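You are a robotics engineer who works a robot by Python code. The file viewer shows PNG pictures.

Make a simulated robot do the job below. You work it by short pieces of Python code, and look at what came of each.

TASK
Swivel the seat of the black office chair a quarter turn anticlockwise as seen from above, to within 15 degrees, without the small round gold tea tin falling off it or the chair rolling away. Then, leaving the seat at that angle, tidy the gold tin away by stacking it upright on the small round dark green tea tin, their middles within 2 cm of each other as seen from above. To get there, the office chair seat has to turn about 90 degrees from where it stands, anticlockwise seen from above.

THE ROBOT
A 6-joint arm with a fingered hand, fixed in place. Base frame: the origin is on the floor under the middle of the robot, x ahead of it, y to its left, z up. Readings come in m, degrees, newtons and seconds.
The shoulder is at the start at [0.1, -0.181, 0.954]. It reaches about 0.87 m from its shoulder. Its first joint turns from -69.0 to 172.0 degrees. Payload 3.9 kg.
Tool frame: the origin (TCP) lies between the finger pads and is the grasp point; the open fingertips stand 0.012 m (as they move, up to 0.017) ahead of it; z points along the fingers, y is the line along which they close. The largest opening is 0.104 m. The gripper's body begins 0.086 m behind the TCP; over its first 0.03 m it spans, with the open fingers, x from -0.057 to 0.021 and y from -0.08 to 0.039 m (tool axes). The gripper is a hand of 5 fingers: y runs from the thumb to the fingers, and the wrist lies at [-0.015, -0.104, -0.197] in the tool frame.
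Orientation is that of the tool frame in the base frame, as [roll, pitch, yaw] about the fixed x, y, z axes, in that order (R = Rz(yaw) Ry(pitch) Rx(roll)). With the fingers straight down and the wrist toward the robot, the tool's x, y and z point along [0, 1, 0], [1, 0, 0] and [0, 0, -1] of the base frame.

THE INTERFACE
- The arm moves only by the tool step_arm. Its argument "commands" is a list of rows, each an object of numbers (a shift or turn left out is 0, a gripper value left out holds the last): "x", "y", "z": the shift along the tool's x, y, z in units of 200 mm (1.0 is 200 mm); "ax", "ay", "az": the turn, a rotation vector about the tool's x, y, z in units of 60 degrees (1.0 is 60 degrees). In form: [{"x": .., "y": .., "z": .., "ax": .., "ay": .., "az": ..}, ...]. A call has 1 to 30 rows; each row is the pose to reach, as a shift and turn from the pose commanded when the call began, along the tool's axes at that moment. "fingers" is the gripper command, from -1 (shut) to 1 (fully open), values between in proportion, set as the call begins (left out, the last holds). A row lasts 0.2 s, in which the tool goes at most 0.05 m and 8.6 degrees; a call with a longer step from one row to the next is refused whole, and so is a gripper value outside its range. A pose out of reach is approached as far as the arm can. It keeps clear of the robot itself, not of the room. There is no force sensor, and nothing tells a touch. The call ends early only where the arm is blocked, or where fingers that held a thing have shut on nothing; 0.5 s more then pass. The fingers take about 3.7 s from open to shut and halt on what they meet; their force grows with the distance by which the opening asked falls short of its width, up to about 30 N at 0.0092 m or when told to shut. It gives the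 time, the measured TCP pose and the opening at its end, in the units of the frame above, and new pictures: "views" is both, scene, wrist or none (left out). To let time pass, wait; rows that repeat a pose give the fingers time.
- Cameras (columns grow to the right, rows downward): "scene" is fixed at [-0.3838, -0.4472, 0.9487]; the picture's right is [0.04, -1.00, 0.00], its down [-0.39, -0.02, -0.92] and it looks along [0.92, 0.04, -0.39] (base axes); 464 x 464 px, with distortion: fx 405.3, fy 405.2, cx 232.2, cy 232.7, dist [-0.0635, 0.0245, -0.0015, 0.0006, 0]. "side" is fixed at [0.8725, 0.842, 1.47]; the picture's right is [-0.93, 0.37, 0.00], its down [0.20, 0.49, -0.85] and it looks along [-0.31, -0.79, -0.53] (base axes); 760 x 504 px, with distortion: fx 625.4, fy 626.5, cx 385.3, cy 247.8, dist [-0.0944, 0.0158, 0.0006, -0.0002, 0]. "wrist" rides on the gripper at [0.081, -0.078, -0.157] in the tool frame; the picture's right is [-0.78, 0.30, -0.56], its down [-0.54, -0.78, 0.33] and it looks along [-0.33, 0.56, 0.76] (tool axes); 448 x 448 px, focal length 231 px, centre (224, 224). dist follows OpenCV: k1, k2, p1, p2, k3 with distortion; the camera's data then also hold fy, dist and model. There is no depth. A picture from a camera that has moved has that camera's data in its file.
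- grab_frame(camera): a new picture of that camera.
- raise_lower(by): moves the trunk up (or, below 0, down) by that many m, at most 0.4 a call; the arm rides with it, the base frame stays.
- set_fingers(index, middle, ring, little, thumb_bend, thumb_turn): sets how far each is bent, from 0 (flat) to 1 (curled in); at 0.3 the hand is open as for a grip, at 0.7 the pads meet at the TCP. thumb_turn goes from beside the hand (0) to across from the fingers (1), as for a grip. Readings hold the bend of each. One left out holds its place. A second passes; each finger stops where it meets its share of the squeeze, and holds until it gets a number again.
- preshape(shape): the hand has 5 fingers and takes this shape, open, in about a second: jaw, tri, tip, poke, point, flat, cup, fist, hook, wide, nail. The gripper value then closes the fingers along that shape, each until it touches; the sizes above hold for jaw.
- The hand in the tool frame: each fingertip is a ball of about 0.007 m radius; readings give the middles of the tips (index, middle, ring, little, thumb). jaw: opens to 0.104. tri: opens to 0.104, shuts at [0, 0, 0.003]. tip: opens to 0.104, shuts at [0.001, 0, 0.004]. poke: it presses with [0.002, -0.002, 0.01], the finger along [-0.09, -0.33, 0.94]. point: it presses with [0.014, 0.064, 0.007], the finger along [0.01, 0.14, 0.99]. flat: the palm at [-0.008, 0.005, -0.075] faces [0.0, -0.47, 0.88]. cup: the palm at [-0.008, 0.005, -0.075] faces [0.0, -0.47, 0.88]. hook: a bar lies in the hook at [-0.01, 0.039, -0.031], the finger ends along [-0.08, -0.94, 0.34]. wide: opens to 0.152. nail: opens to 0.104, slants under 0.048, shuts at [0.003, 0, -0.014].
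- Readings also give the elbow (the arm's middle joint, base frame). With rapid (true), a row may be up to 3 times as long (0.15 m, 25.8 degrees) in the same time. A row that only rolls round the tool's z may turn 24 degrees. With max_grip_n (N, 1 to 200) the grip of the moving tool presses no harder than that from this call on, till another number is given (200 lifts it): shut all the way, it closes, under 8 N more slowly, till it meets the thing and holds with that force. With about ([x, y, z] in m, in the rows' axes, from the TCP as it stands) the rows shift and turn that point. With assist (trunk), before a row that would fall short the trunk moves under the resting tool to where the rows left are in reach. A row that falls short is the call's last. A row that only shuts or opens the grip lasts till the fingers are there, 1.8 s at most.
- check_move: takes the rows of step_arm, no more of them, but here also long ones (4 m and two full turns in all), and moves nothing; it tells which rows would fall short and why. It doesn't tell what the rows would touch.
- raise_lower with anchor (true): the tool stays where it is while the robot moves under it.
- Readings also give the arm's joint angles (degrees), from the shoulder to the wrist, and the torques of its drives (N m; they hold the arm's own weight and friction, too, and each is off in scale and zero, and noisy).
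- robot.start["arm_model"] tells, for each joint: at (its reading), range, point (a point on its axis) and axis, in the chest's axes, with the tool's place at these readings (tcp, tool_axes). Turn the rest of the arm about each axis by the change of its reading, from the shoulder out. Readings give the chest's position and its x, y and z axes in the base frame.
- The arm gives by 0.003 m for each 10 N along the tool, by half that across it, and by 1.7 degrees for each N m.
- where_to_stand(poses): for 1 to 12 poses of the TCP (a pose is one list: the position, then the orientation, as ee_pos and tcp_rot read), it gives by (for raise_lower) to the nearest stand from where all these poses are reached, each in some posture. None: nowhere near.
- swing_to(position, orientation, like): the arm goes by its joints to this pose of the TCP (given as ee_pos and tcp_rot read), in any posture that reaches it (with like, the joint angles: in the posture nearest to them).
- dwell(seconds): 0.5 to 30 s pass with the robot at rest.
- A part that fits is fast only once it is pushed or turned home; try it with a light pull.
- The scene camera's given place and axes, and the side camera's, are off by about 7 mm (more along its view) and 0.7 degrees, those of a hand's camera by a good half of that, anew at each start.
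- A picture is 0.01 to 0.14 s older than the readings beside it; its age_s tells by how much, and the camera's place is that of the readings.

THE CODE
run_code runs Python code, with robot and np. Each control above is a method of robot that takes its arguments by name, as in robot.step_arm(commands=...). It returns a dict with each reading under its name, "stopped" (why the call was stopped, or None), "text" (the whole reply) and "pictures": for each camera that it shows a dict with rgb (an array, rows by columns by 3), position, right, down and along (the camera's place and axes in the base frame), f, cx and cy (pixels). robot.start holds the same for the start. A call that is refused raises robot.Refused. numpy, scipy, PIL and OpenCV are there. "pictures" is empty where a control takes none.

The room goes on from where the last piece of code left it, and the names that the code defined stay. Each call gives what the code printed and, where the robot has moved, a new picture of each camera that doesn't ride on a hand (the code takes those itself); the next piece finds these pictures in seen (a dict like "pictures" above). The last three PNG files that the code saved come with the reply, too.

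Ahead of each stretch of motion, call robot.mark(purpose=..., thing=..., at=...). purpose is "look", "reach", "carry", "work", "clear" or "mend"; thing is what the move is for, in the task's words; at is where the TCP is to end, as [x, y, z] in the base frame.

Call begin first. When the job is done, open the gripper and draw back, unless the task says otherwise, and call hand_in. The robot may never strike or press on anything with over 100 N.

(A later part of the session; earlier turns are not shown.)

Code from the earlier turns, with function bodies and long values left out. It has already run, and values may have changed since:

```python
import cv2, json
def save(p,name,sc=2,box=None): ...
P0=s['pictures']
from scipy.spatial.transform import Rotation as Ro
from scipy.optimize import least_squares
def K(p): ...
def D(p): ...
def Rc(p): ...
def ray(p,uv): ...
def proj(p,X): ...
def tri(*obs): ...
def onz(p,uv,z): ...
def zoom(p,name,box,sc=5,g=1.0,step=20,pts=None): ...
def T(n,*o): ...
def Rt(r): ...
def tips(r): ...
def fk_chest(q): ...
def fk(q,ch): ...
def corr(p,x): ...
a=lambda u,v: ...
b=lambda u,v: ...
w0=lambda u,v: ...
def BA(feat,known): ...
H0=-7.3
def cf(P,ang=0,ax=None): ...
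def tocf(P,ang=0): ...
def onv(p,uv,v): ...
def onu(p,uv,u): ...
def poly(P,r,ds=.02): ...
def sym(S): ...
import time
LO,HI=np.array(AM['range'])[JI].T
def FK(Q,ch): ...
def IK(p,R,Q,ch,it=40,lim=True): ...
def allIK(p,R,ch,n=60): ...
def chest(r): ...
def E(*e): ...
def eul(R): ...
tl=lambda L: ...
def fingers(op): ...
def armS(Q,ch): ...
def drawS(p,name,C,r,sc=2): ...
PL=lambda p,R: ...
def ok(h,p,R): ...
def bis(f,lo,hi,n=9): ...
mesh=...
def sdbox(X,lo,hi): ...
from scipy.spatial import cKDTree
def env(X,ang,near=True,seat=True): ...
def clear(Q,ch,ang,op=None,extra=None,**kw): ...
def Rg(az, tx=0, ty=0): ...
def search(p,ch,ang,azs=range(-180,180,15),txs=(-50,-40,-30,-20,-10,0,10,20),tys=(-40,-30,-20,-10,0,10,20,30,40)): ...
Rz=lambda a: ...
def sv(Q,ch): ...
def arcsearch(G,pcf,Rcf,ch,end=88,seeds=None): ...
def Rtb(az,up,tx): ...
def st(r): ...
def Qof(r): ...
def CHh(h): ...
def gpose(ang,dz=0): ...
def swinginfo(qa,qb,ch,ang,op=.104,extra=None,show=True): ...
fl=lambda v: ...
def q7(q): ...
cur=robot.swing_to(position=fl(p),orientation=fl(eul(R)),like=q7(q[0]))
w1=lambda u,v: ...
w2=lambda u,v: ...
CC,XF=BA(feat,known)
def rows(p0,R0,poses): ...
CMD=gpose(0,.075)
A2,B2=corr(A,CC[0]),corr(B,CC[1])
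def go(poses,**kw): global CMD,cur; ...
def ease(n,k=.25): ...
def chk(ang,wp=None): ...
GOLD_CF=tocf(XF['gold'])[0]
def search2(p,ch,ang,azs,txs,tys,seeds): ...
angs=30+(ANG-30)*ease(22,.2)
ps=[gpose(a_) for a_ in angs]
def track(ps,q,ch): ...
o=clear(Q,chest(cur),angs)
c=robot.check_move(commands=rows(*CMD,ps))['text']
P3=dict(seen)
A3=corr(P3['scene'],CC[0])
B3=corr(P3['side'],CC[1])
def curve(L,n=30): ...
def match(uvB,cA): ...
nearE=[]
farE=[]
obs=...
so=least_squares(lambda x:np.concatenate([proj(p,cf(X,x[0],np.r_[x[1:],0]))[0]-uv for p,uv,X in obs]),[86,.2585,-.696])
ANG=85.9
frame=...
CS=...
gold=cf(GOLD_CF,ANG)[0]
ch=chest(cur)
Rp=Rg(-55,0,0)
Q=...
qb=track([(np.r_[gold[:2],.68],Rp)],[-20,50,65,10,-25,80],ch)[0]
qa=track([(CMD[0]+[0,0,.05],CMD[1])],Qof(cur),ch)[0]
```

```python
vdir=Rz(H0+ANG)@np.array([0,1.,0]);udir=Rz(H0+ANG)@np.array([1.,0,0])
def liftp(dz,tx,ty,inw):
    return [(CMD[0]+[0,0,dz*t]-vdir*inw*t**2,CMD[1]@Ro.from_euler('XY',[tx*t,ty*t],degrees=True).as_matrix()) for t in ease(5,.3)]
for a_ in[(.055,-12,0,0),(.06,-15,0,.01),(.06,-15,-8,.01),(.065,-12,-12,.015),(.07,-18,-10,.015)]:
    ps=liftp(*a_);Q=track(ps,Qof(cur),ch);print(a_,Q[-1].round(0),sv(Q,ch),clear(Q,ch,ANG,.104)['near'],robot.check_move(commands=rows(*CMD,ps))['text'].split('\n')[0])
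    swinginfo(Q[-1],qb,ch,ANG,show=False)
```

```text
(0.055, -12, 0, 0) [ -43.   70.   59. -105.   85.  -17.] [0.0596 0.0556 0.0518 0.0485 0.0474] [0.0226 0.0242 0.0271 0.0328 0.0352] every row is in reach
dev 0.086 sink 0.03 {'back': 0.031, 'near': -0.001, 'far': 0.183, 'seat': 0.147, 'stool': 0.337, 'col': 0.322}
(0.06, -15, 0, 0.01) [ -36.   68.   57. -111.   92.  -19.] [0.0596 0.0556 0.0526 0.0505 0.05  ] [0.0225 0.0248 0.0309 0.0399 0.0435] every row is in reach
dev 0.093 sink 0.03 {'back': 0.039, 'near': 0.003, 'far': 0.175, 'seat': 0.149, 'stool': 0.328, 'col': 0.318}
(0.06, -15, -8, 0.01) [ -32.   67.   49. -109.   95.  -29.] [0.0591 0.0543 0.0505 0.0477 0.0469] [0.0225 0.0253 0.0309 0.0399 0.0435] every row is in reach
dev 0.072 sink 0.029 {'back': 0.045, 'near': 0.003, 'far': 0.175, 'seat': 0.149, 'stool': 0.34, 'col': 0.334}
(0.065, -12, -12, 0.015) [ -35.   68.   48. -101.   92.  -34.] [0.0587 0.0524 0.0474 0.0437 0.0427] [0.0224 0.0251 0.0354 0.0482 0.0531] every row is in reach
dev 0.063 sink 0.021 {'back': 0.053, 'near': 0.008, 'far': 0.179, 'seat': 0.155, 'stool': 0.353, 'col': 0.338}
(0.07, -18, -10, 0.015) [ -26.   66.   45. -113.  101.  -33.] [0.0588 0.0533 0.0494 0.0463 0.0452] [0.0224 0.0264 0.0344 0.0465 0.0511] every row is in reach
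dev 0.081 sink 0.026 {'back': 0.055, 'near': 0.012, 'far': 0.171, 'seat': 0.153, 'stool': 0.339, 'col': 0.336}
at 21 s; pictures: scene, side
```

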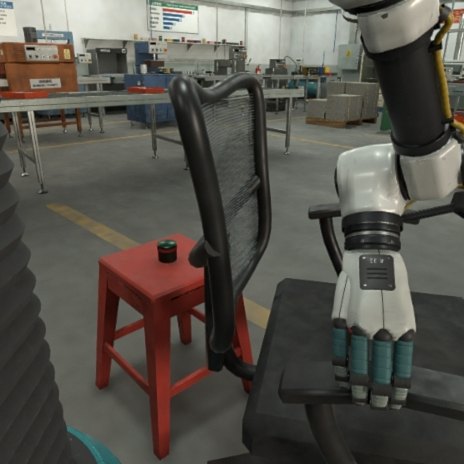

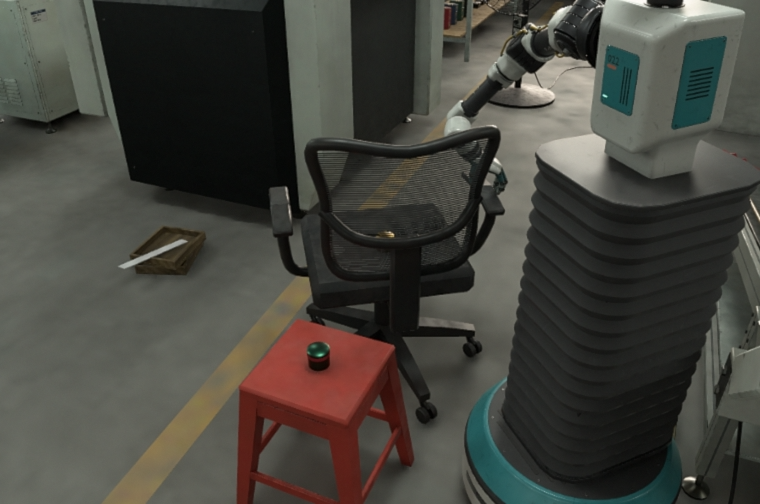

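```python
from scipy.optimize import minimize
def liftp2(x,n=8):
    dz,tx,ty,tz,inw,du=x;out=[]
    for t in ease(n,.3):
        a_=1-(1-t)**2.2;b_=t**2.2
        out.append((CMD[0]+[0,0,dz/1000*a_]-vdir*inw/1000*b_+udir*du/1000*b_,CMD[1]@Ro.from_euler('XYZ',[tx*a_,ty*a_,tz*b_],degrees=True).as_matrix()))
    return out
qn=Qof(cur)
def cost(x,pr=False):
    ps=liftp2(x,12);Q,e=IK(np.array([p for p,R in ps]),np.array([R for p,R in ps]),np.tile(qn,(12,1)),ch,25)
    o=clear(Q,ch,ANG,.104);S=np.linspace(Q[-1],qb,25);o2=clear(S,ch,ANG,.104)
    m=np.minimum(Q-LO,HI-Q).min();s_=sv(Q,ch).min()
    if pr:print(x.round(0),Q[-1].round(0),o['near'],o['back'].min(),o2['near'].min(),o2['back'].min(),m,s_)
    h_=lambda v:max(0,v)**2
    return 1e4*e.max()+1e4*(h_(.022-o['near'].min())*10+h_(.04-o['near'][6:].min())+h_(.065-o['back'].min())+h_(.05-o2['near'].min())+h_(.07-o2['back'].min())+3*h_(.048-s_))+.02*h_(15-m)+1e-5*np.sum((Q[-1]-qb)**2)
so=minimize(cost,[70,-12,-12,0,90,0],method='Powell',options=dict(maxfev=1200));cost(so.x,True);LX=so.x
ps=liftp2(LX);print(robot.check_move(commands=rows(*CMD,ps))['text'])
Q=track(ps,qn,ch);print(Q.round(0));swinginfo(Q[-1],qb,ch,ANG)
```

```text
[ 75. -12.  11.   5.  93. -50.] [ -10.   64.   44. -134.   99.  -19.] [0.021  0.0223 0.0237 0.0299 0.0375 0.0446 0.0514 0.0566 0.0594 0.0602 0.0608 0.0612] 0.05799659779310668 0.050312481818113555 0.07313318744884424 16.394877685693956 0.04773308663384288
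every row is in reach
fingertips at the last pose, as now bent (base frame): [[0.013, -0.677, 0.716], [0.016, -0.661, 0.712], [0.02, -0.644, 0.71], [0.033, -0.629, 0.716], [0.073, -0.69, 0.704]]
[[ -43.   65.   59. -106.   71.  -17.]
 [ -45.   68.   61. -106.   74.  -13.]
 [ -45.   70.   64. -107.   78.   -8.]
 [ -42.   71.   63. -110.   84.   -7.]
 [ -35.   70.   60. -115.   90.   -9.]
 [ -24.   67.   53. -123.   95.  -13.]
 [ -14.   65.   46. -131.   98.  -17.]
 [ -10.   64.   44. -134.   99.  -19.]]
dev 0.122 sink 0.017 {'back': 0.073, 'near': 0.05, 'far': 0.155, 'seat': 0.155, 'stool': 0.327, 'col': 0.336}
[[ 0.0439 -0.6795  0.7125  0.0151 -0.4799  1.052 ]
 [ 0.1142 -0.6573  0.6764  0.0095 -0.4784  1.0493]
 [ 0.1875 -0.6333  0.6629  0.0036 -0.4768  1.0469]
 [ 0.2552 -0.6148  0.6697 -0.0024 -0.4752  1.0447]
 [ 0.3103 -0.6074  0.69   -0.0085 -0.4736  1.0427]
 [ 0.3479 -0.6127  0.7147 -0.0148 -0.472   1.041 ]
 [ 0.3658 -0.6287  0.7344 -0.0212 -0.4703  1.0396]
 [ 0.3639 -0.6496  0.742  -0.0278 -0.4686  1.0384]
 [ 0.3442 -0.6675  0.7341 -0.0345 -0.4669  1.0375]
 [ 0.3095 -0.6739  0.7116 -0.0412 -0.4651  1.0369]
 [ 0.2637 -0.662   0.68   -0.0481 -0.4633  1.0366]]
at 21 s; pictures: scene, side
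```

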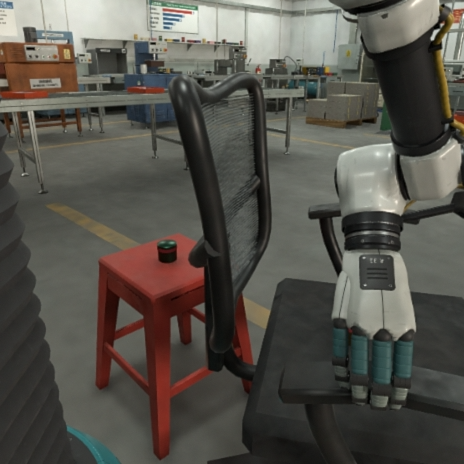

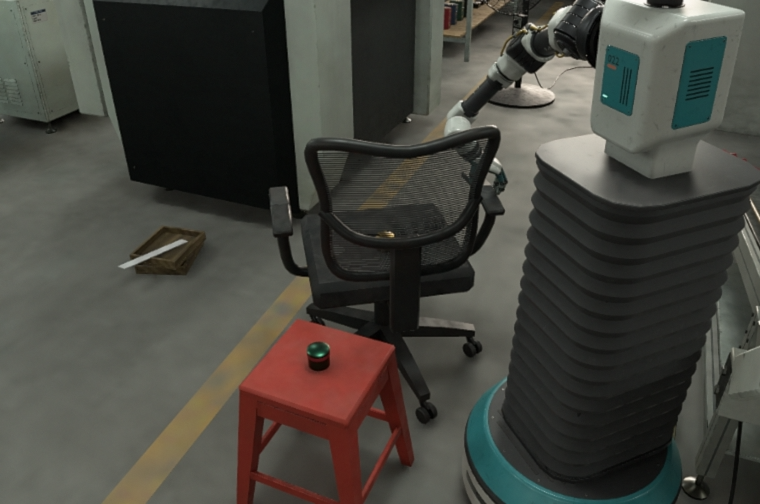

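```python
green=XF['green'].copy()
for h in(.08,.1,.12):
    r1=search2(np.r_[green[:2],.536],CHh(h),ANG,range(-60,61,15),(0,),(0,),([33,4,80,4,-76,1],));print(h);print(r1)
print([robot.where_to_stand(poses=[PL(np.r_[green[:2],.536],Rg(a_))])['by'] for a_ in range(-60,61,15)])
TIN=np.array([[-.003,0,.008,.036]])
def plan_carry(p0,az0,p1,az1,ch,qs,N=22,tilt=(0,0),x0=None,want=.07):
    from scipy.interpolate import CubicSpline
    tk=np.linspace(0,1,6);tt=np.linspace(0,1,N)
    def path(x,tt=tt):
        Kn=np.vstack([np.r_[p0,az0/300],x.reshape(4,4),np.r_[p1,az1/300]]);Y=CubicSpline(tk,Kn,bc_type='natural')(tt)
        return Y[:,:3],Ro.from_euler('z',Y[:,3:]*300,degrees=True).as_matrix()@Rg(0,*tilt),Y
    if x0 is None:x0=np.array([[.39,-.66,.87,-40/300],[.49,-.58,1.03,-35/300],[.56,-.42,1.07,-20/300],[.595,-.28,1.0,-10/300]]).ravel()
    Pp,Rr,_=path(x0);Q0=track(list(zip(Pp,Rr)),qs,ch)
    def f(x):
        Pp,Rr,Y=path(x);Q,e=IK(Pp,Rr,Q0,ch,15);o=clear(Q,ch,ANG,.05,TIN);c=np.min(list(o.values()),0)
        return np.r_[e*50,30*np.maximum(0,want-c),60*np.maximum(0,.055-sv(Q,ch)),.05*np.maximum(0,12-np.minimum(Q-LO,HI-Q).min(1)),.012*np.diff(Q,axis=0).ravel(),3*np.diff(Y,axis=0).ravel(),10*np.diff(Y,2,axis=0).ravel()]
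    so=least_squares(f,x0,diff_step=1e-3,max_nfev=30)
    Pp,Rr,Y=path(so.x);Q=track(list(zip(Pp,Rr)),qs,ch);o=clear(Q,ch,ANG,.05,TIN)
    print(np.c_[Pp*1000,Y[:,3]*300,Q,o['back']*1000,o['far']*1000,sv(Q,ch)*1000].round(0).astype(int))
    return lambda t:path(so.x,t),so.x
t0=time.time()
for H in(.27,.33):
    chH=CHh(H);print(H,chH[0])
    pf,xk=plan_carry(np.r_[gold[:2],.52+H-.105],-55,np.r_[green[:2],.59+H-.1],0,chH,[-20,50,70,15,-28,75]);print(time.time()-t0)
```

```text
0.08
[[-60   0   0  37  -7  59 -42 -69  73 137 374  97 139 113]
 [-45   0   0  33  -6  66 -35 -63  56 134 354 101 136 116]
 [-30   0   0  31  -4  71 -25 -58  37 130 336 103 131 117]
 [-15   0   0  29  -1  75 -12 -56  18 119 318 108 121 120]
 [  0   0   0  29   3  77   3 -57  -1  98 301 114  99 122]
 [ 15   0   0  31   6  77  17 -60 -19  76 290 115  80 123]
 [ 30   0   0  34  10  74  30 -65 -36  58 287 106  70 121]
 [ 45   0   0  38  12  68  40 -71 -53  52 297  92  64 109]
 [ 60   0   0  45  13  58  45 -77 -70  58 321  71  57  92]]
0.1
[[-60   0   0  38  -7  51 -43 -65  77 142 382  85 143 105]
 [-45   0   0  33  -5  58 -37 -58  59 139 361  91 140 109]
 [-30   0   0  31  -3  64 -26 -53  40 135 343  94 136 111]
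 [-15   0   0  29  -1  68 -12 -51  20 125 326  99 129 116]
 [  0   0   0  29   2  71   3 -52  -1  98 311 107 110 121]
 [ 15   0   0  31   6  70  18 -55 -21  75 302 106 100 121]
 [ 30   0   0  34   9  67  31 -60 -40  58 302  95  78 114]
 [ 45   0   0  40  11  59  40 -66 -58  51 316  78  62 100]
 [ 60   0   0  47  12  47  46 -72 -76  57 347  52  57  81]]
0.12
[[-60   0   0  39  -6  41 -45 -60  82 149 395  69 148  95]
 [-45   0   0  34  -5  50 -39 -53  64 146 372  79 147 101]
 [-30   0   0  31  -3  56 -28 -48  44 142 353  83 143 104]
 [-15   0   0  30  -1  61 -13 -46  21 126 337  89 138 110]
 [  0   0   0  30   2  63   3 -47  -1  98 325  99 119 116]
 [ 15   0   0  32   6  63  19 -50 -23  75 318  95  96 116]
 [ 30   0   0  36   8  58  32 -56 -43  58 321  81  76 105]
 [ 45   0   0  42  10  49  41 -62 -62  51 341  59  62  89]
 [ 60   0   0  55  11  27  47 -65 -85  50 395  15  54  67]]
[-0.2, -0.2, -0.3, -0.3, -0.3, -0.2, -0.2, -0.3, -0.3]
0.27 [-0.0219 -0.0026  1.2511]
[[ 264 -662  685  -55  -18   48   67   16  -31   66   62  241   60]
 [ 296 -668  715  -54  -15   50   69   21  -36   61   70  219   63]
 [ 328 -674  746  -52  -11   53   70   25  -40   56   76  198   65]
 [ 359 -678  777  -51   -5   54   70   28  -44   50   81  186   65]
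 [ 387 -681  808  -49    1   54   70   31  -49   44   75  184   64]
 [ 412 -681  840  -46    7   55   70   33  -53   38   73  192   63]
 [ 436 -677  871  -44   13   55   70   34  -57   33   74  207   62]
 [ 459 -670  900  -41   20   54   69   34  -61   27   72  226   62]
 [ 483 -658  927  -38   27   51   68   33  -66   22   69  245   63]
 [ 510 -641  948  -35   34   48   66   30  -70   17   70  262   65]
 [ 538 -618  965  -32   40   43   64   26  -72   13   79  276   68]
 [ 567 -592  975  -29   46   39   61   22  -74   10   86  286   69]
 [ 593 -563  979  -27   50   34   58   18  -74    8   81  295   69]
 [ 615 -532  976  -24   52   30   56   15  -73    7   73  299   70]
 [ 632 -500  966  -21   53   26   55   14  -72    6   69  301   72]
 [ 644 -466  949  -18   52   23   56   12  -71    5   70  302   75]
 [ 649 -431  927  -15   49   20   58   11  -70    4   76  302   81]
 [ 648 -396  900  -12   46   17   60   10  -68    4   85  303   88]
 [ 641 -360  868   -9   41   13   63    9  -66    3   83  307   97]
 [ 630 -323  834   -6   37   10   65    7  -64    2   81  315  105]
 [ 615 -285  797   -3   32    6   67    5  -61    1   86  329  111]
 [ 599 -248  760    0   28    2   66    3  -57   -1   98  349  113]]
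0.983872652053833
0.33 [-0.0296 -0.0026  1.306 ]
[[ 264 -662  745  -55  -19   48   67   16  -32   65   82  260   61]
 [ 300 -656  768  -54  -14   48   70   18  -38   61   82  235   68]
 [ 336 -650  791  -53   -9   48   71   19  -43   57   84  217   74]
 [ 371 -644  815  -52   -2   47   71   20  -48   52   82  205   78]
 [ 405 -636  841  -50    4   46   71   20  -53   47   80  202   80]
 [ 436 -628  868  -48   11   45   71   20  -57   43   76  209   81]
 [ 465 -618  897  -46   17   43   70   19  -61   38   74  224   82]
 [ 492 -606  924  -44   23   41   69   18  -65   34   76  243   82]
 [ 517 -592  951  -42   29   39   68   17  -68   29   77  264   82]
 [ 541 -576  974  -39   34   36   67   15  -71   25   72  287   82]
 [ 563 -556  992  -36   39   34   65   13  -73   22   69  308   82]
 [ 583 -534 1005  -33   43   31   64   12  -74   19   70  325   83]
 [ 599 -510 1011  -29   45   28   63   11  -75   16   71  338   84]
 [ 612 -484 1009  -26   46   25   63   10  -74   14   71  346   86]
 [ 622 -456  999  -23   45   22   63    9  -74   12   70  348   89]
 [ 627 -426  982  -19   44   20   64    8  -72   10   71  348   93]
 [ 629 -396  960  -16   42   17   65    7  -71    9   78  346   97]
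 [ 628 -366  935  -13   39   14   66    7  -69    7   91  346  102]
 [ 623 -336  908  -10   36   11   67    6  -66    5  111  347  106]
 [ 617 -307  879   -6   33    8   67    5  -63    3  117  351  109]
 [ 608 -277  850   -3   31    5   66    4  -60    1  120  359  111]
 [ 599 -248  820    0   29    2   65    3  -56   -1  120  370  111]]
2.4319815635681152
at 21 s; pictures: scene, side
```

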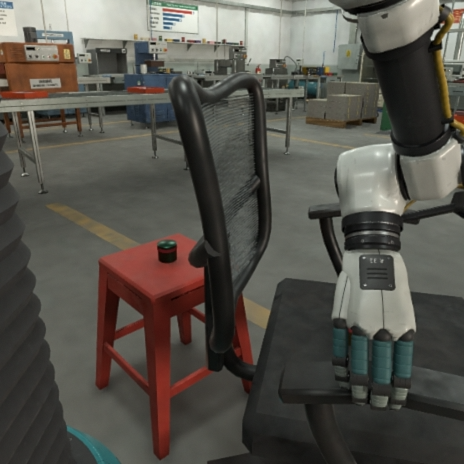

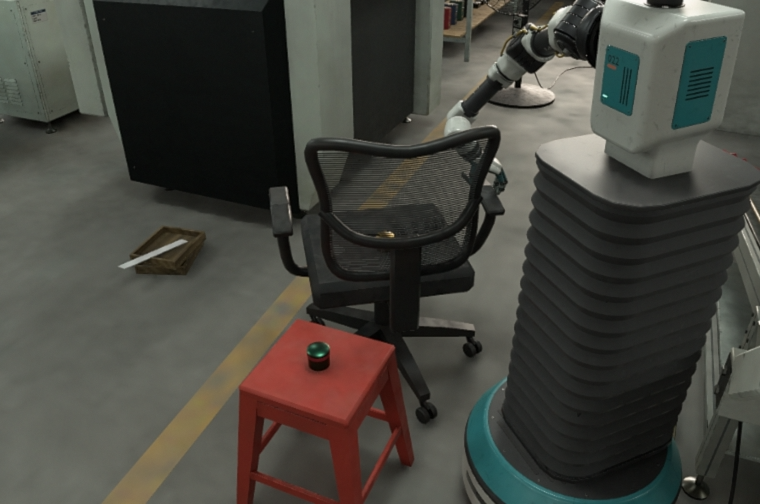

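```python
ps=liftp2(LX)
robot.mark(purpose='clear',thing='black office chair',at=fl(ps[-1][0]))
cur=robot.preshape(shape='tri');st(cur);print(cur['bend'],cur['fingertips'])
c=robot.check_move(commands=rows(*CMD,ps));print(c['text'])
ft=np.array(cur['fingertips'])
if c['text'].startswith('every') and ft[:4,1].min()>.05 and ft[4,1]<-.05:
    go(ps,views='wrist');chk(ANG,cur['pictures']['wrist'])
```

```text
{'stopped': None, 't': 21.5, 'ee_pos': [-0.0363, -0.6132, 0.6362], 'tcp_rot': [180.0, -5.9, -101.4], 'opening': 0.0952, 'joint angles': [-44.3, 65.0, 0.0, 58.5, -104.5, 69.4, -18.5], 'joint torques': [-1.88, 11.11, 0.99, 0.29, 0.21, 0.69, -0.07], 'elbow': [-0.0568, -0.4796, 1.0855], 'trunk travel left (down, up)': [-0.307, 0.15], 'chest position': [-0.0158, -0.0047, 1.2021]} tilt 3.4
[0.33, 0.31, 0.93, 0.94, 0.34, 0.97] [[0.0085, 0.0564, 0.0048], [-0.0088, 0.057, 0.0045], [-0.0253, -0.007, -0.0531], [-0.0361, -0.008, -0.0591], [0.0012, -0.0588, 0.0018]]
every row is in reach
fingertips at the last pose, as now bent (base frame): [[-0.013, -0.671, 0.723], [-0.01, -0.655, 0.717], [0.071, -0.645, 0.755], [0.076, -0.634, 0.757], [0.1, -0.698, 0.7]]
at 22 s; pictures: scene, side
```

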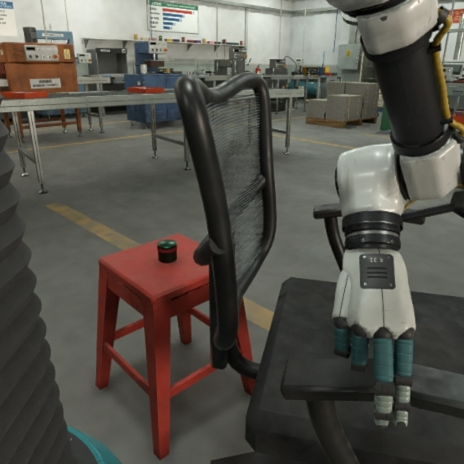

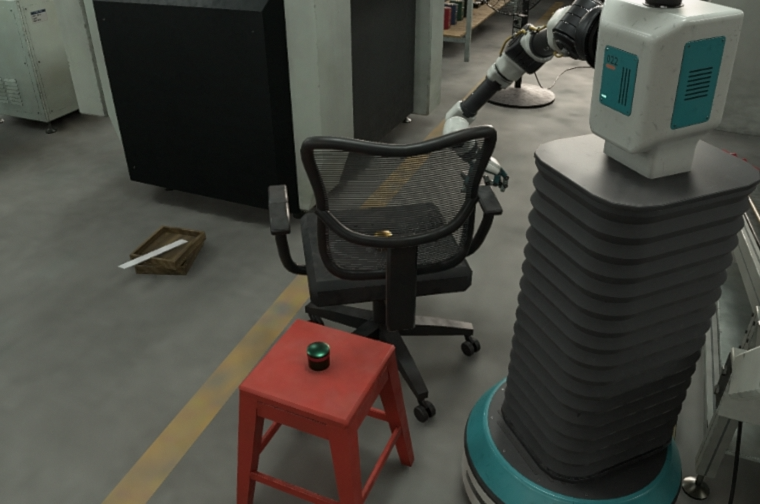

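```python
P4=dict(seen)
def lk(pa,pb,uvs,win=15):
    g=lambda p:cv2.GaussianBlur(((cv2.cvtColor(p['rgb'],cv2.COLOR_RGB2GRAY)/255)**.6*255).astype(np.uint8),(3,3),0)
    o,s_,e=cv2.calcOpticalFlowPyrLK(g(pa),g(pb),np.array(uvs,np.float32).reshape(-1,1,2),None,winSize=(win,win),maxLevel=1);return o[:,0]
def chairfit(Pn):
    ob=[('side',cf(X,85.9,np.array([.2565,-.693,0]))[0],X) for X in [(-.123,-.305,.63),(.132,-.305,.618),(.132,.329,.618),(.277,.214,.922),(.277,-.214,.922)]]+[('scene',cf(X,85.9,np.array([.2565,-.693,0]))[0],X) for X in [(.132,.329,.618),(.132,-.305,.618),(.19,-.22,.466),(.24,.175,.545)]]
    L=[]
    for k,X,Xc in ob:
        c=corr(P3[k],CC[0 if k=='scene' else 1]);u=proj(c,X);L.append((c,lk(P3[k],Pn[k],u,21)[0],Xc))
    so=least_squares(lambda x:np.concatenate([proj(p,cf(X,x[0],np.r_[x[1:],0]))[0]-uv for p,uv,X in L]),[86,.2585,-.696],loss='soft_l1',f_scale=.5);print('seat',so.x,so.fun.round(1))
    u=np.array([(426,413),(472,348),(424,396),(473,329),(309,307)],float);u2=lk(P0['side'],Pn['side'],u)
    print('base shift',[(onz(B2,b_,.06)-onz(B2,a_,.06))[:2] for a_,b_ in zip(u,u2)])
    return so.x
x=chairfit(P4)
ANG=x[0];AX=np.r_[x[1:],0]
wv=robot.grab_frame(camera='wrist')['pictures']['wrist'];chk(ANG,wv)
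Q=track(ps,Qof(cur),ch);print(clear(Q,ch,ANG,.1))
```

```text
seat [84.976   0.2589 -0.7006] [ 0.4 -0.1 -0.2  0.1 -0.1  0.  -0.  -0.   0.   0.   0.  -0.3 -0.   0.  -0.   0.   0.   0.5]
base shift [array([ 0.0024, -0.0104]), array([ 0.0035, -0.0104]), array([ 0.0032, -0.0115]), array([ 0.0025, -0.0105]), array([-0.0433, -0.282 ])]
{'back': array([0.0609, 0.0701, 0.0838, 0.0946, 0.1032, 0.1129, 0.1116, 0.1016]), 'near': array([0.018 , 0.0201, 0.0333, 0.0449, 0.0539, 0.059 , 0.0599, 0.0605]), 'far': array([0.4636, 0.4592, 0.4491, 0.4343, 0.4139, 0.3877, 0.3681, 0.3611]), 'seat': array([0.1614, 0.175 , 0.1927, 0.2059, 0.2148, 0.2195, 0.2207, 0.2209]), 'stool': array([0.5404, 0.5384, 0.5358, 0.5335, 0.5314, 0.5296, 0.5286, 0.5283]), 'col': array([0.3753, 0.3741, 0.3743, 0.381 , 0.3779, 0.3701, 0.3639, 0.3618])}
at 22 s; pictures: a.png, b.png, c.png
```

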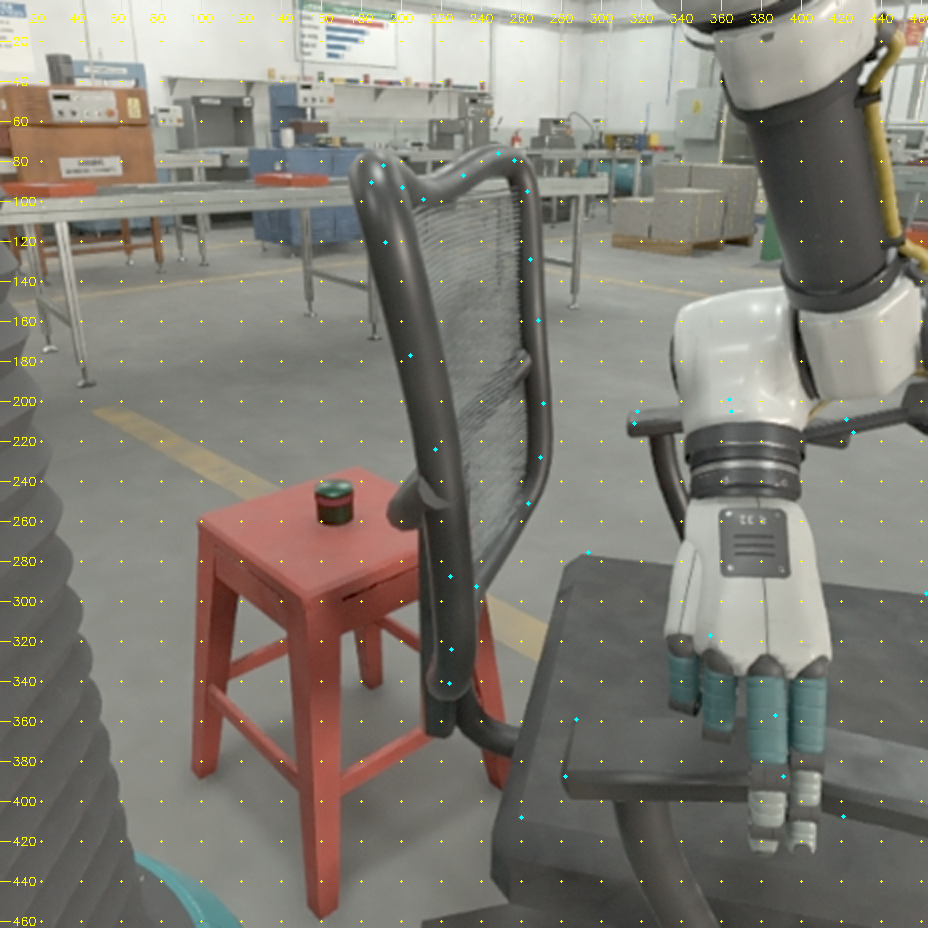

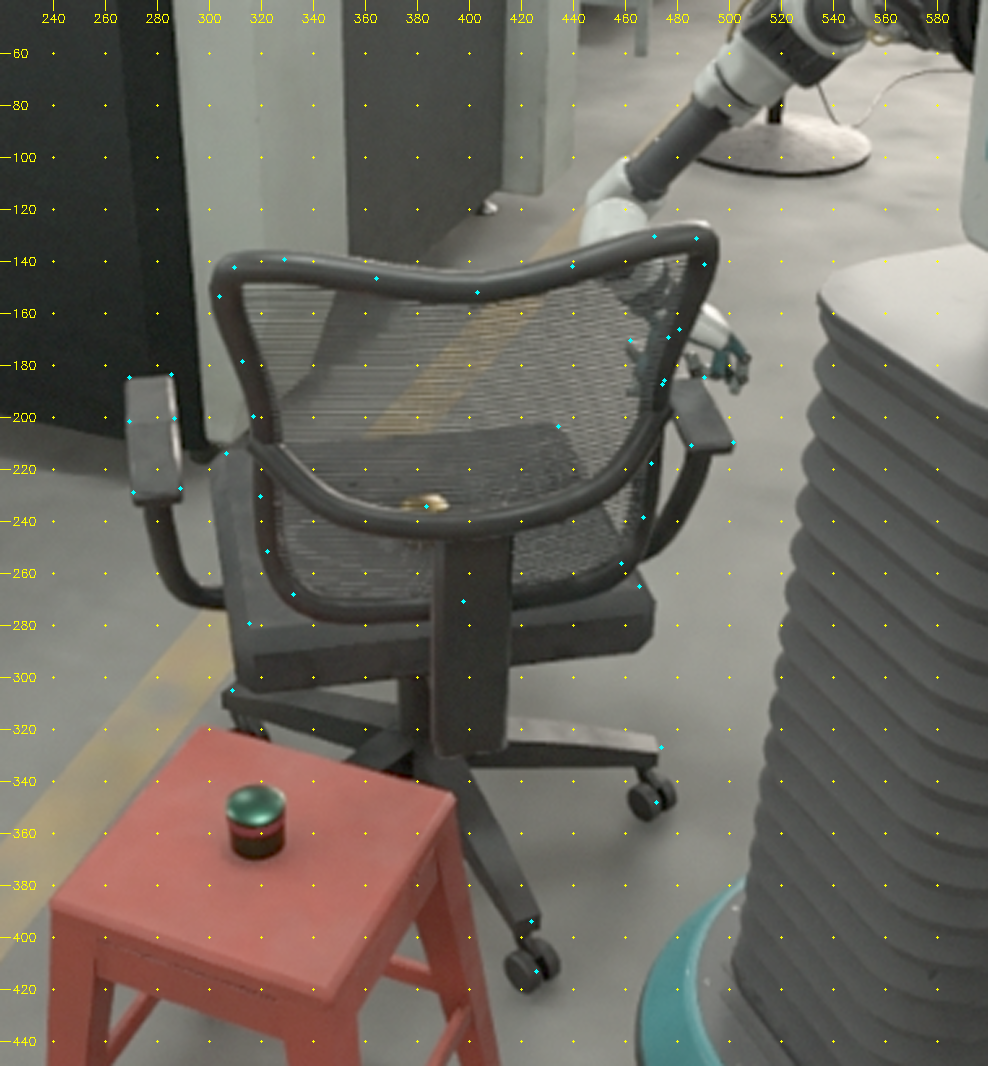

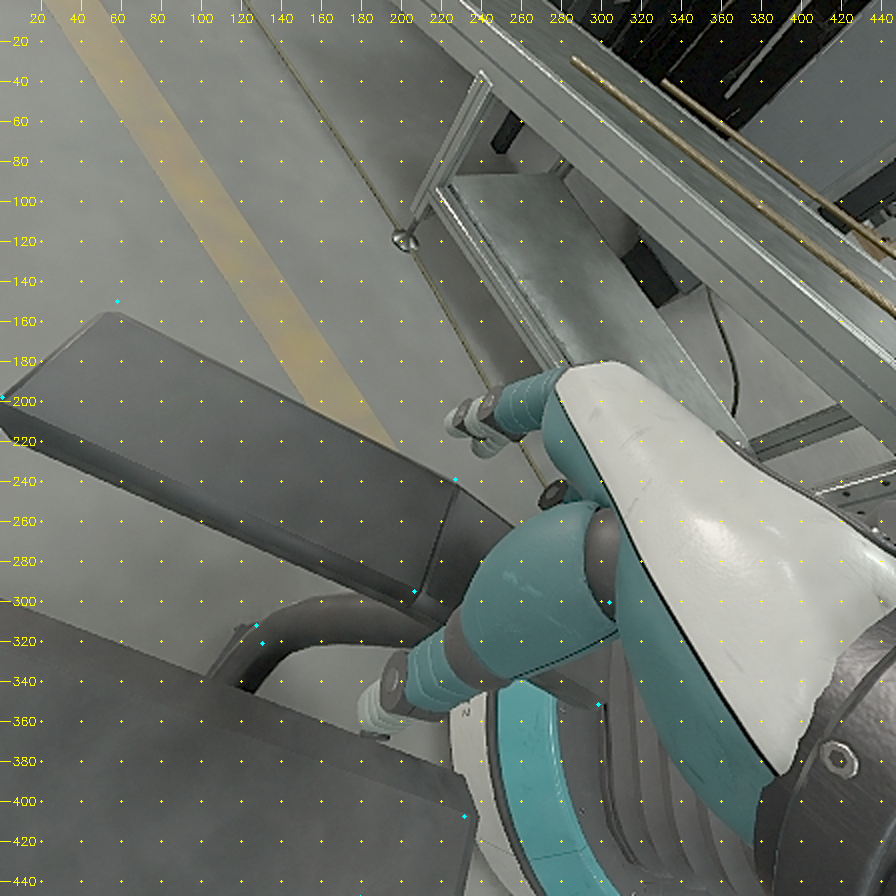

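```python
go(ps)
gold=cf(GOLD_CF,ANG)[0];print(gold);ch=chest(cur)
for h in(.085,.095,.105):
    g=gold.copy();g[2]=.497
    r1=search2(g,CHh(h),ANG,range(-70,-44,5),(0,),(0,3,6),([-24,56,77,5,-30,100],))
    r1=r1[(r1[:,11]>40)&(r1[:,9]>22)];print(h);print(r1[np.argsort(-r1[:,9]-.5*r1[:,13]+.7*np.hypot(r1[:,1],r1[:,2]))[:5]])
qb=track([(np.r_[gold[:2],.675],Rp)],qb,ch)[0];swinginfo(Qof(cur),qb,ch,ANG,show=False)
```

```text
{'stopped': None, 't': 24.5, 'ee_pos': [0.0438, -0.6786, 0.7115], 'tcp_rot': [168.4, -17.3, -104.0], 'opening': 0.1002, 'joint angles': [-13.2, 65.0, 0.0, 45.6, -131.2, 98.5, -17.5], 'joint torques': [2.18, 18.27, 1.28, 1.92, 0.14, 0.77, 0.03], 'elbow': [0.0155, -0.4814, 1.0589], 'trunk travel left (down, up)': [-0.307, 0.15], 'chest position': [-0.0143, -0.0056, 1.203]} tilt 3.4
err [-0.0001  0.0009 -0.001 ] [ 0.34  0.14 -0.05] | []
[ 0.2665 -0.6698  0.5113]
0.085
[[-60   0   0 -19  52  72  11 -30  83  38  90  56  65  18]
 [-55   0   0 -20  53  71  13 -25  79  39  88  49  67  14]
 [-65   0   3 -20  52  72  10 -30  90  39  88  57  66  18]
 [-65   0   0 -18  52  72  11 -34  87  34  92  64  63  23]
 [-50   0   0 -21  54  70  15 -21  73  40  87  42  67  10]]
0.095
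[[-55   0   0 -17  50  68  13 -25  74  38  90  50  70  31]
 [-60   0   3 -17  50  68  12 -25  81  38  88  50  71  32]
 [-50   0   0 -18  51  68  17 -21  68  39  89  43  71  25]
 [-60   0   0 -16  50  69  11 -29  79  33  91  57  68  37]
 [-55   0   3 -18  51  67  15 -22  75  40  87  43  72  26]]
0.105
[[-50   0   0 -15  49  64  18 -21  63  36  92  43  73  35]
 [-55   0   0 -14  48  65  14 -25  70  32  92  49  71  41]
 [-55   0   3 -15  48  64  17 -21  70  37  90  43  74  35]
 [-60   0   3 -15  48  65  13 -25  77  32  90  50  71  42]
 [-60   0   6 -15  48  64  14 -21  78  37  86  43  74  36]]
dev 0.124 sink 0.011 {'back': 0.064, 'near': 0.05, 'far': 0.157, 'seat': 0.157, 'stool': 0.326, 'col': 0.335}
at 25 s; pictures: scene, side
```

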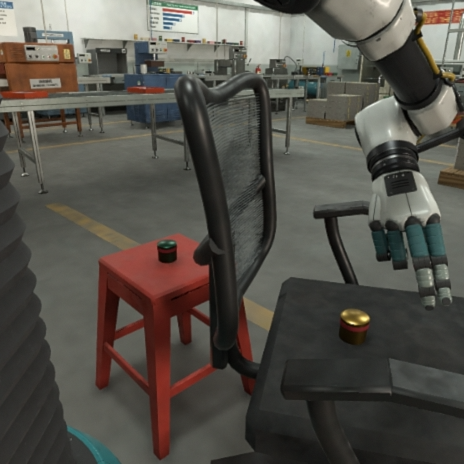

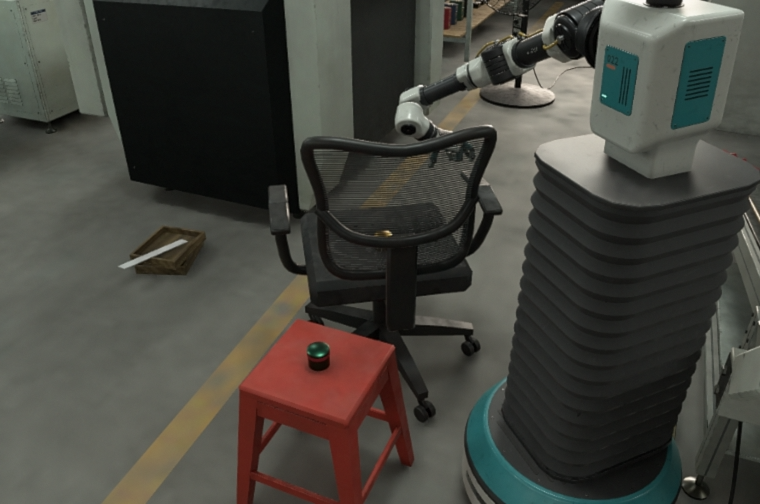

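```python
P5=dict(seen)
robot.mark(purpose='reach',thing='small round gold tea tin',at=fl(np.r_[gold[:2],.497]))
p=np.r_[gold[:2],.68];qb=track([(p,Rp)],qb,ch)[0]
cur=robot.swing_to(position=fl(p),orientation=fl(eul(Rp)),like=q7(qb));st(cur);print(qb);CMD=(p,Rp)
W5=robot.grab_frame(camera='wrist')['pictures']['wrist']
def ring(c,r,n=24): t=np.linspace(0,2*np.pi,n,endpoint=False);return np.array(c)+np.c_[r*np.cos(t),r*np.sin(t),0*t]
gm=np.vstack([gold,ring(gold,.026),ring(gold-[0,0,.047],.025)])
zoom(corr(W5,CC[2]),'c.png',(0,100,348,448),3,.6,20,gm)
zoom(corr(P5['scene'],CC[0]),'a.png',(320,295,390,360),12,.6,10,gm)
```

```text
{'stopped': None, 't': 29.0, 'ee_pos': [0.2664, -0.6688, 0.6799], 'tcp_rot': [-179.9, -0.3, 34.9], 'opening': 0.1, 'joint angles': [-30.0, 59.1, 0.0, 78.3, 17.0, -31.9, 81.0], 'joint torques': [2.9, 14.85, 0.88, 2.9, -0.63, 0.05, -0.1], 'elbow': [-0.0422, -0.4646, 1.0438], 'trunk travel left (down, up)': [-0.307, 0.15], 'chest position': [-0.0144, -0.0053, 1.203]} tilt 3.4
[-27.8545  57.9146  77.1328  17.8581 -32.5201  77.8582]
at 29 s; pictures: scene, side, c.png, a.png
```

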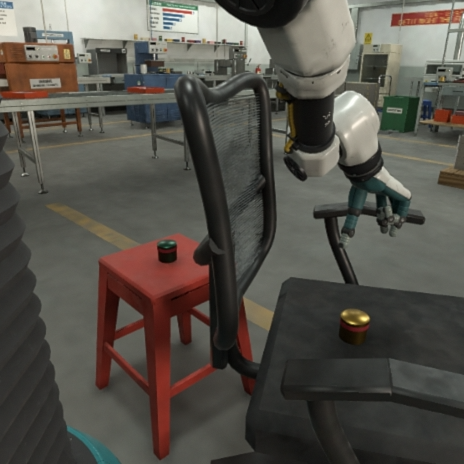

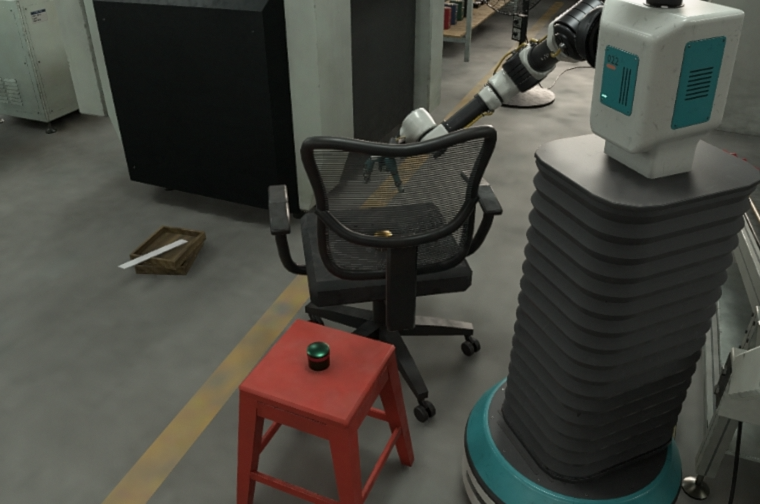

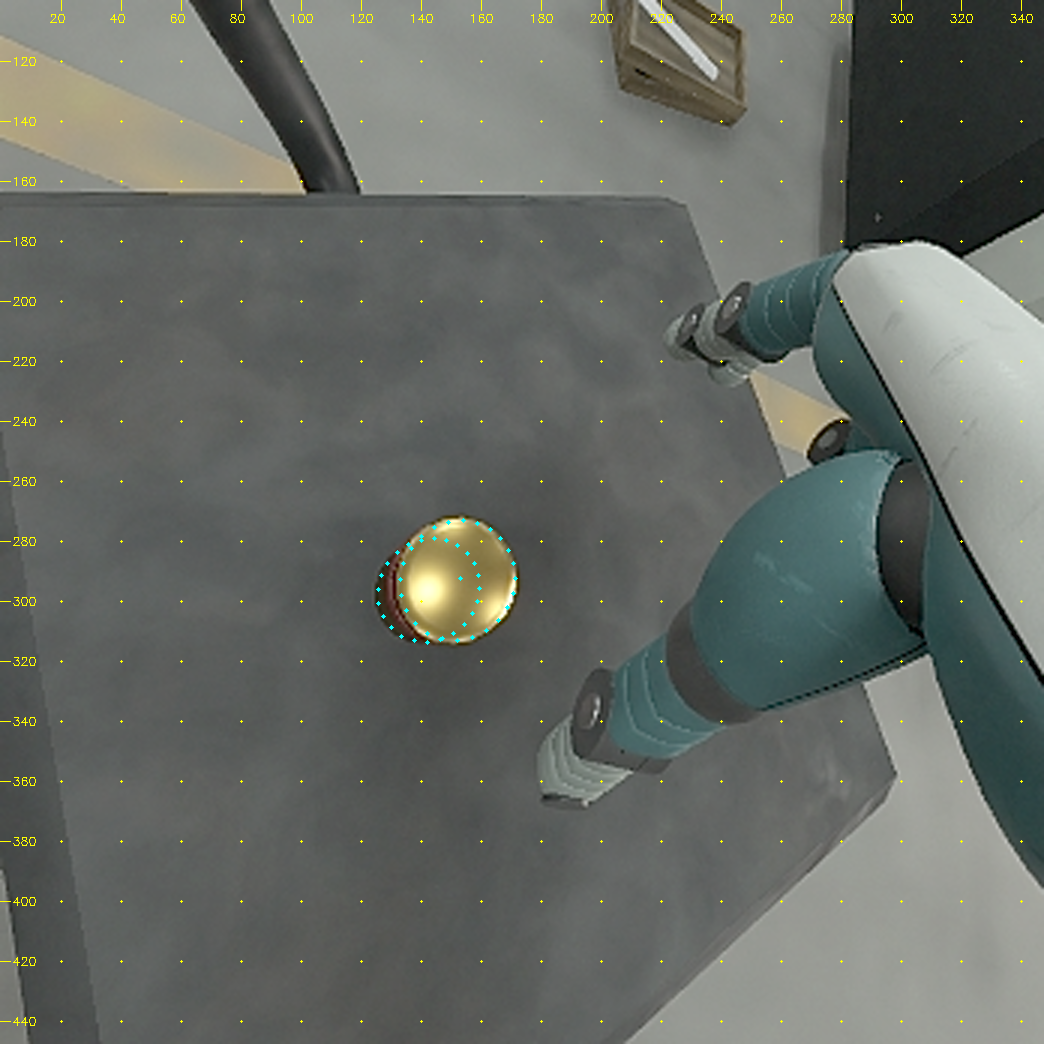

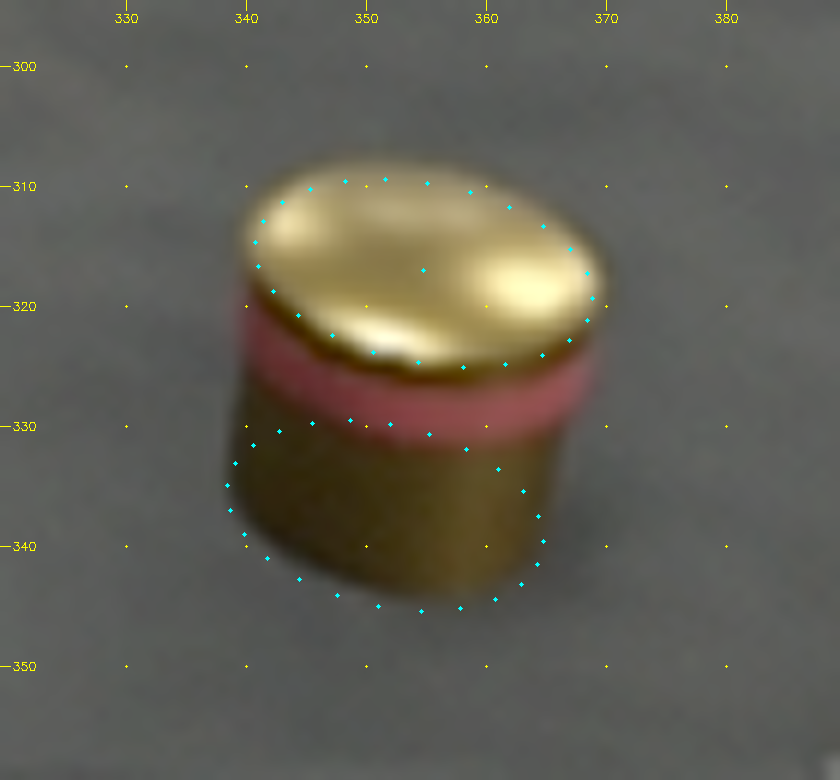

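```python
cur=robot.raise_lower(by=-.12);st(cur);print(cur['text'].split('chest axes')[-1])
ch=chest(cur);print({k:float(v.min().round(3)) for k,v in clear(Qof(cur),ch,ANG,.1).items()})
W6=robot.grab_frame(camera='wrist')['pictures']['wrist']
gm=np.vstack([gold,ring(gold,.0275),ring(gold-[0,0,.045],.025)])
zoom(corr(W6,CC[2]),'c.png',(0,100,348,448),3,.6,20,gm)
print(robot.check_move(commands=[{'z':0}])['text'],tips(cur))
```

```text
{'stopped': None, 't': 31.1, 'ee_pos': [0.2668, -0.6693, 0.5602], 'tcp_rot': [-179.8, -0.1, 34.9], 'opening': 0.1, 'joint angles': [-37.2, 67.0, 0.0, 80.7, 8.2, -25.1, 102.3], 'joint torques': [1.72, 11.65, 0.68, 0.92, -0.35, -0.16, -0.04], 'elbow': [-0.0166, -0.4881, 0.9657], 'trunk travel left (down, up)': [-0.187, 0.27], 'chest position': [0.0209, -0.0049, 1.0801]} tilt 10.9
: [[0.982, 0.0008, -0.1891], [0.0, 1.0, 0.0044], [0.1891, -0.0043, 0.9819]]
{'back': 0.077, 'near': 0.123, 'far': 0.221, 'seat': 0.083, 'stool': 0.377, 'col': 0.255}
every row is in reach
fingertips at the last pose, as now bent (base frame): [[0.306, -0.712, 0.557], [0.293, -0.723, 0.556], [0.242, -0.678, 0.615], [0.232, -0.684, 0.621], [0.232, -0.621, 0.559]] [[ 0.3053 -0.7108  0.5573]
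 [ 0.2933 -0.7228  0.5561]
 [ 0.2425 -0.678   0.6156]
 [ 0.234  -0.6842  0.621 ]
 [ 0.2319 -0.6203  0.5596]]
at 31 s; pictures: scene, side, c.png
```

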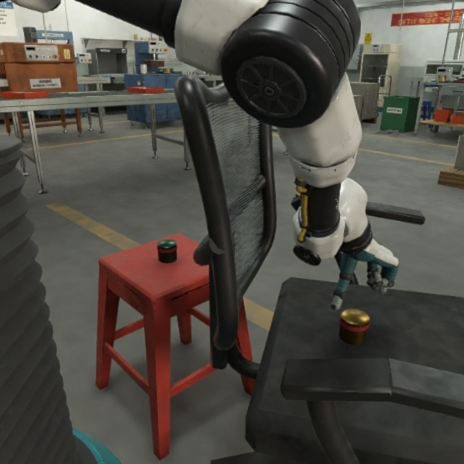

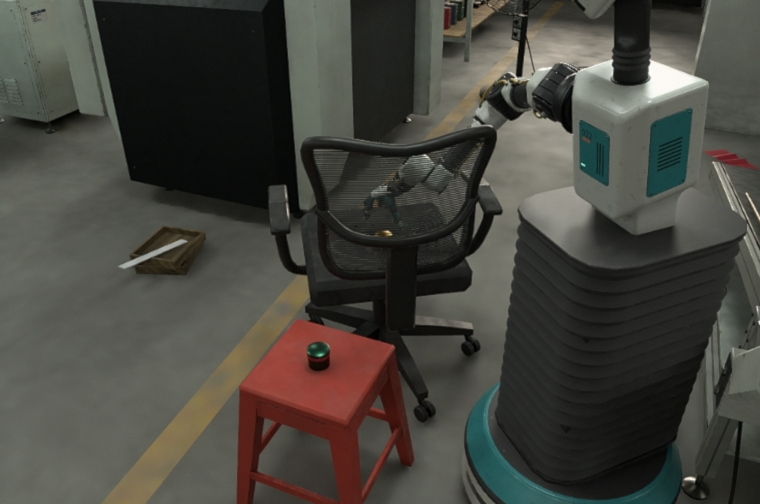

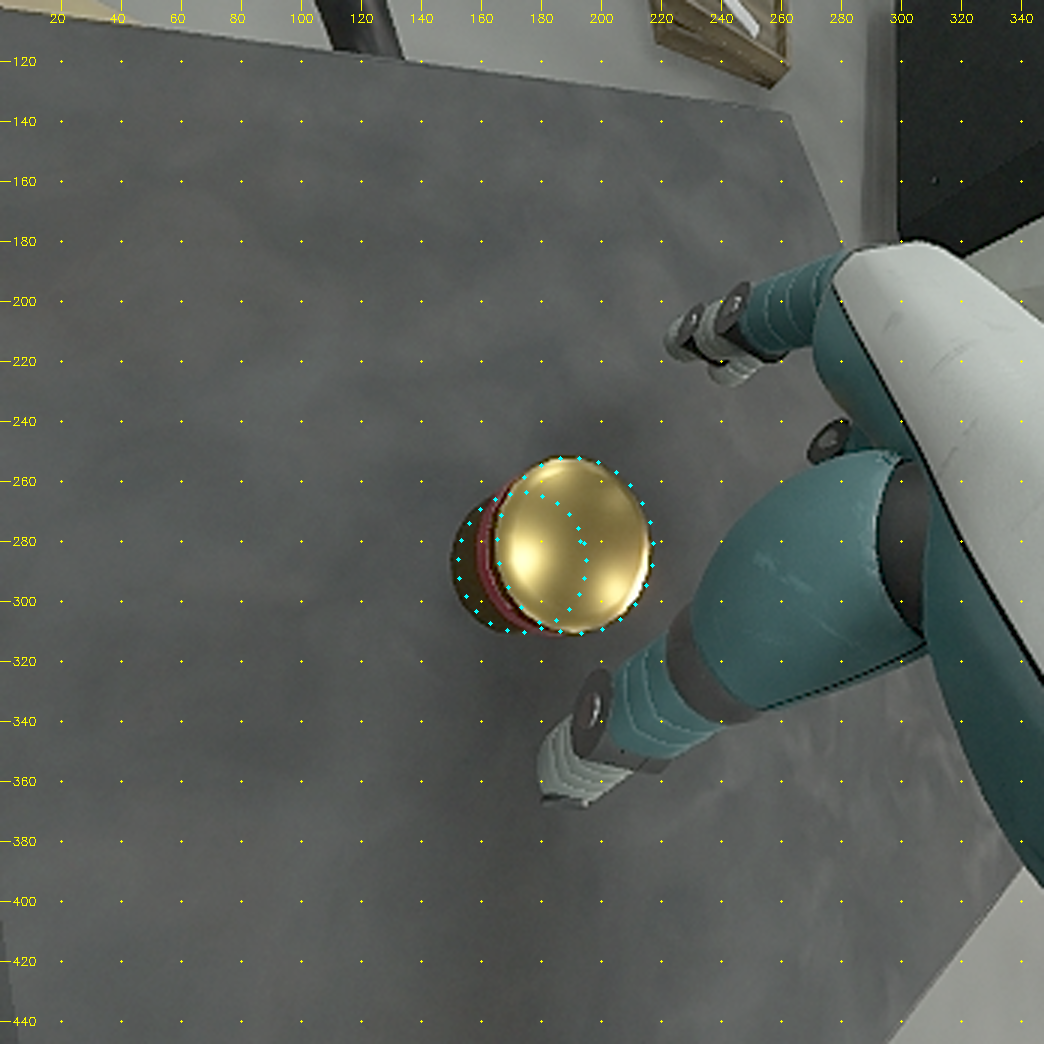

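```python
CMD=(np.r_[gold[:2],.56],Rp)
ZG=.498
ps=[(np.r_[gold[:2],.56+(ZG-.56)*t],Rp) for t in ease(7,.35)]
Q=track(ps,Qof(cur),ch);o=clear(Q,ch,ANG,.1);c=robot.check_move(commands=rows(*CMD,ps))['text'];print(o['back'],c)
if c.startswith('every') and o['back'].min()>.025:
    go(ps,fingers=.65,views='wrist');W7=cur['pictures']['wrist']
    zoom(corr(W7,CC[2]),'b.png',(100,150,348,400),4,.6,20,gm)
    if not cur['stopped'] and np.linalg.norm(np.array(cur['ee_pos'])-CMD[0])<.004:
        go([ps[-1]],fingers=-1,max_grip_n=15,views='wrist');W8=cur['pictures']['wrist'];rG=cur;print(cur['bend'],cur['fingertips'])
        zoom(corr(W8,CC[2]),'c.png',(100,150,348,400),4,.6,20,gm)
```

```text
[0.0729 0.0685 0.0595 0.0507 0.0425 0.0376 0.0361] every row is in reach
fingertips at the last pose, as now bent (base frame): [[0.306, -0.712, 0.495], [0.293, -0.723, 0.494], [0.242, -0.678, 0.553], [0.232, -0.684, 0.559], [0.232, -0.621, 0.497]]
{'stopped': None, 't': 33.0, 'ee_pos': [0.267, -0.6699, 0.4986], 'tcp_rot': [180.0, -0.1, 35.0], 'opening': 0.0882, 'joint angles': [-17.0, 49.7, 0.0, 67.9, 12.4, -25.5, 74.0], 'joint torques': [2.08, 13.44, 0.85, 3.34, -0.74, 0.09, -0.05], 'elbow': [-0.0137, -0.4314, 0.8725], 'trunk travel left (down, up)': [-0.187, 0.27], 'chest position': [0.0211, -0.0048, 1.0801]} tilt 10.9
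err [ 0.0005 -0.0001  0.0006] [ 0.06 -0.08  0.  ] | []
{'stopped': None, 't': 35.2, 'ee_pos': [0.2668, -0.6698, 0.4983], 'tcp_rot': [180.0, 0.0, 35.0], 'opening': 0.0579, 'joint angles': [-16.9, 49.6, 0.0, 67.8, 12.3, -25.5, 74.1], 'joint torques': [1.43, 14.52, 1.0, 3.08, -0.64, 0.23, -0.05], 'elbow': [-0.0136, -0.4309, 0.8687], 'trunk travel left (down, up)': [-0.187, 0.27], 'chest position': [0.0211, -0.0048, 1.0801]} tilt 10.9
err [ 0.0003 -0.      0.0003] [0. 0. 0.] | []
[0.41, 0.51, 0.99, 1.0, 0.53, 1.0] [[0.008, 0.0421, 0.0047], [-0.0094, 0.0317, 0.0039], [-0.0242, -0.007, -0.0609], [-0.0357, -0.0066, -0.0661], [0.0026, -0.0281, 0.0026]]
at 35 s; pictures: scene, side, b.png, c.png
```

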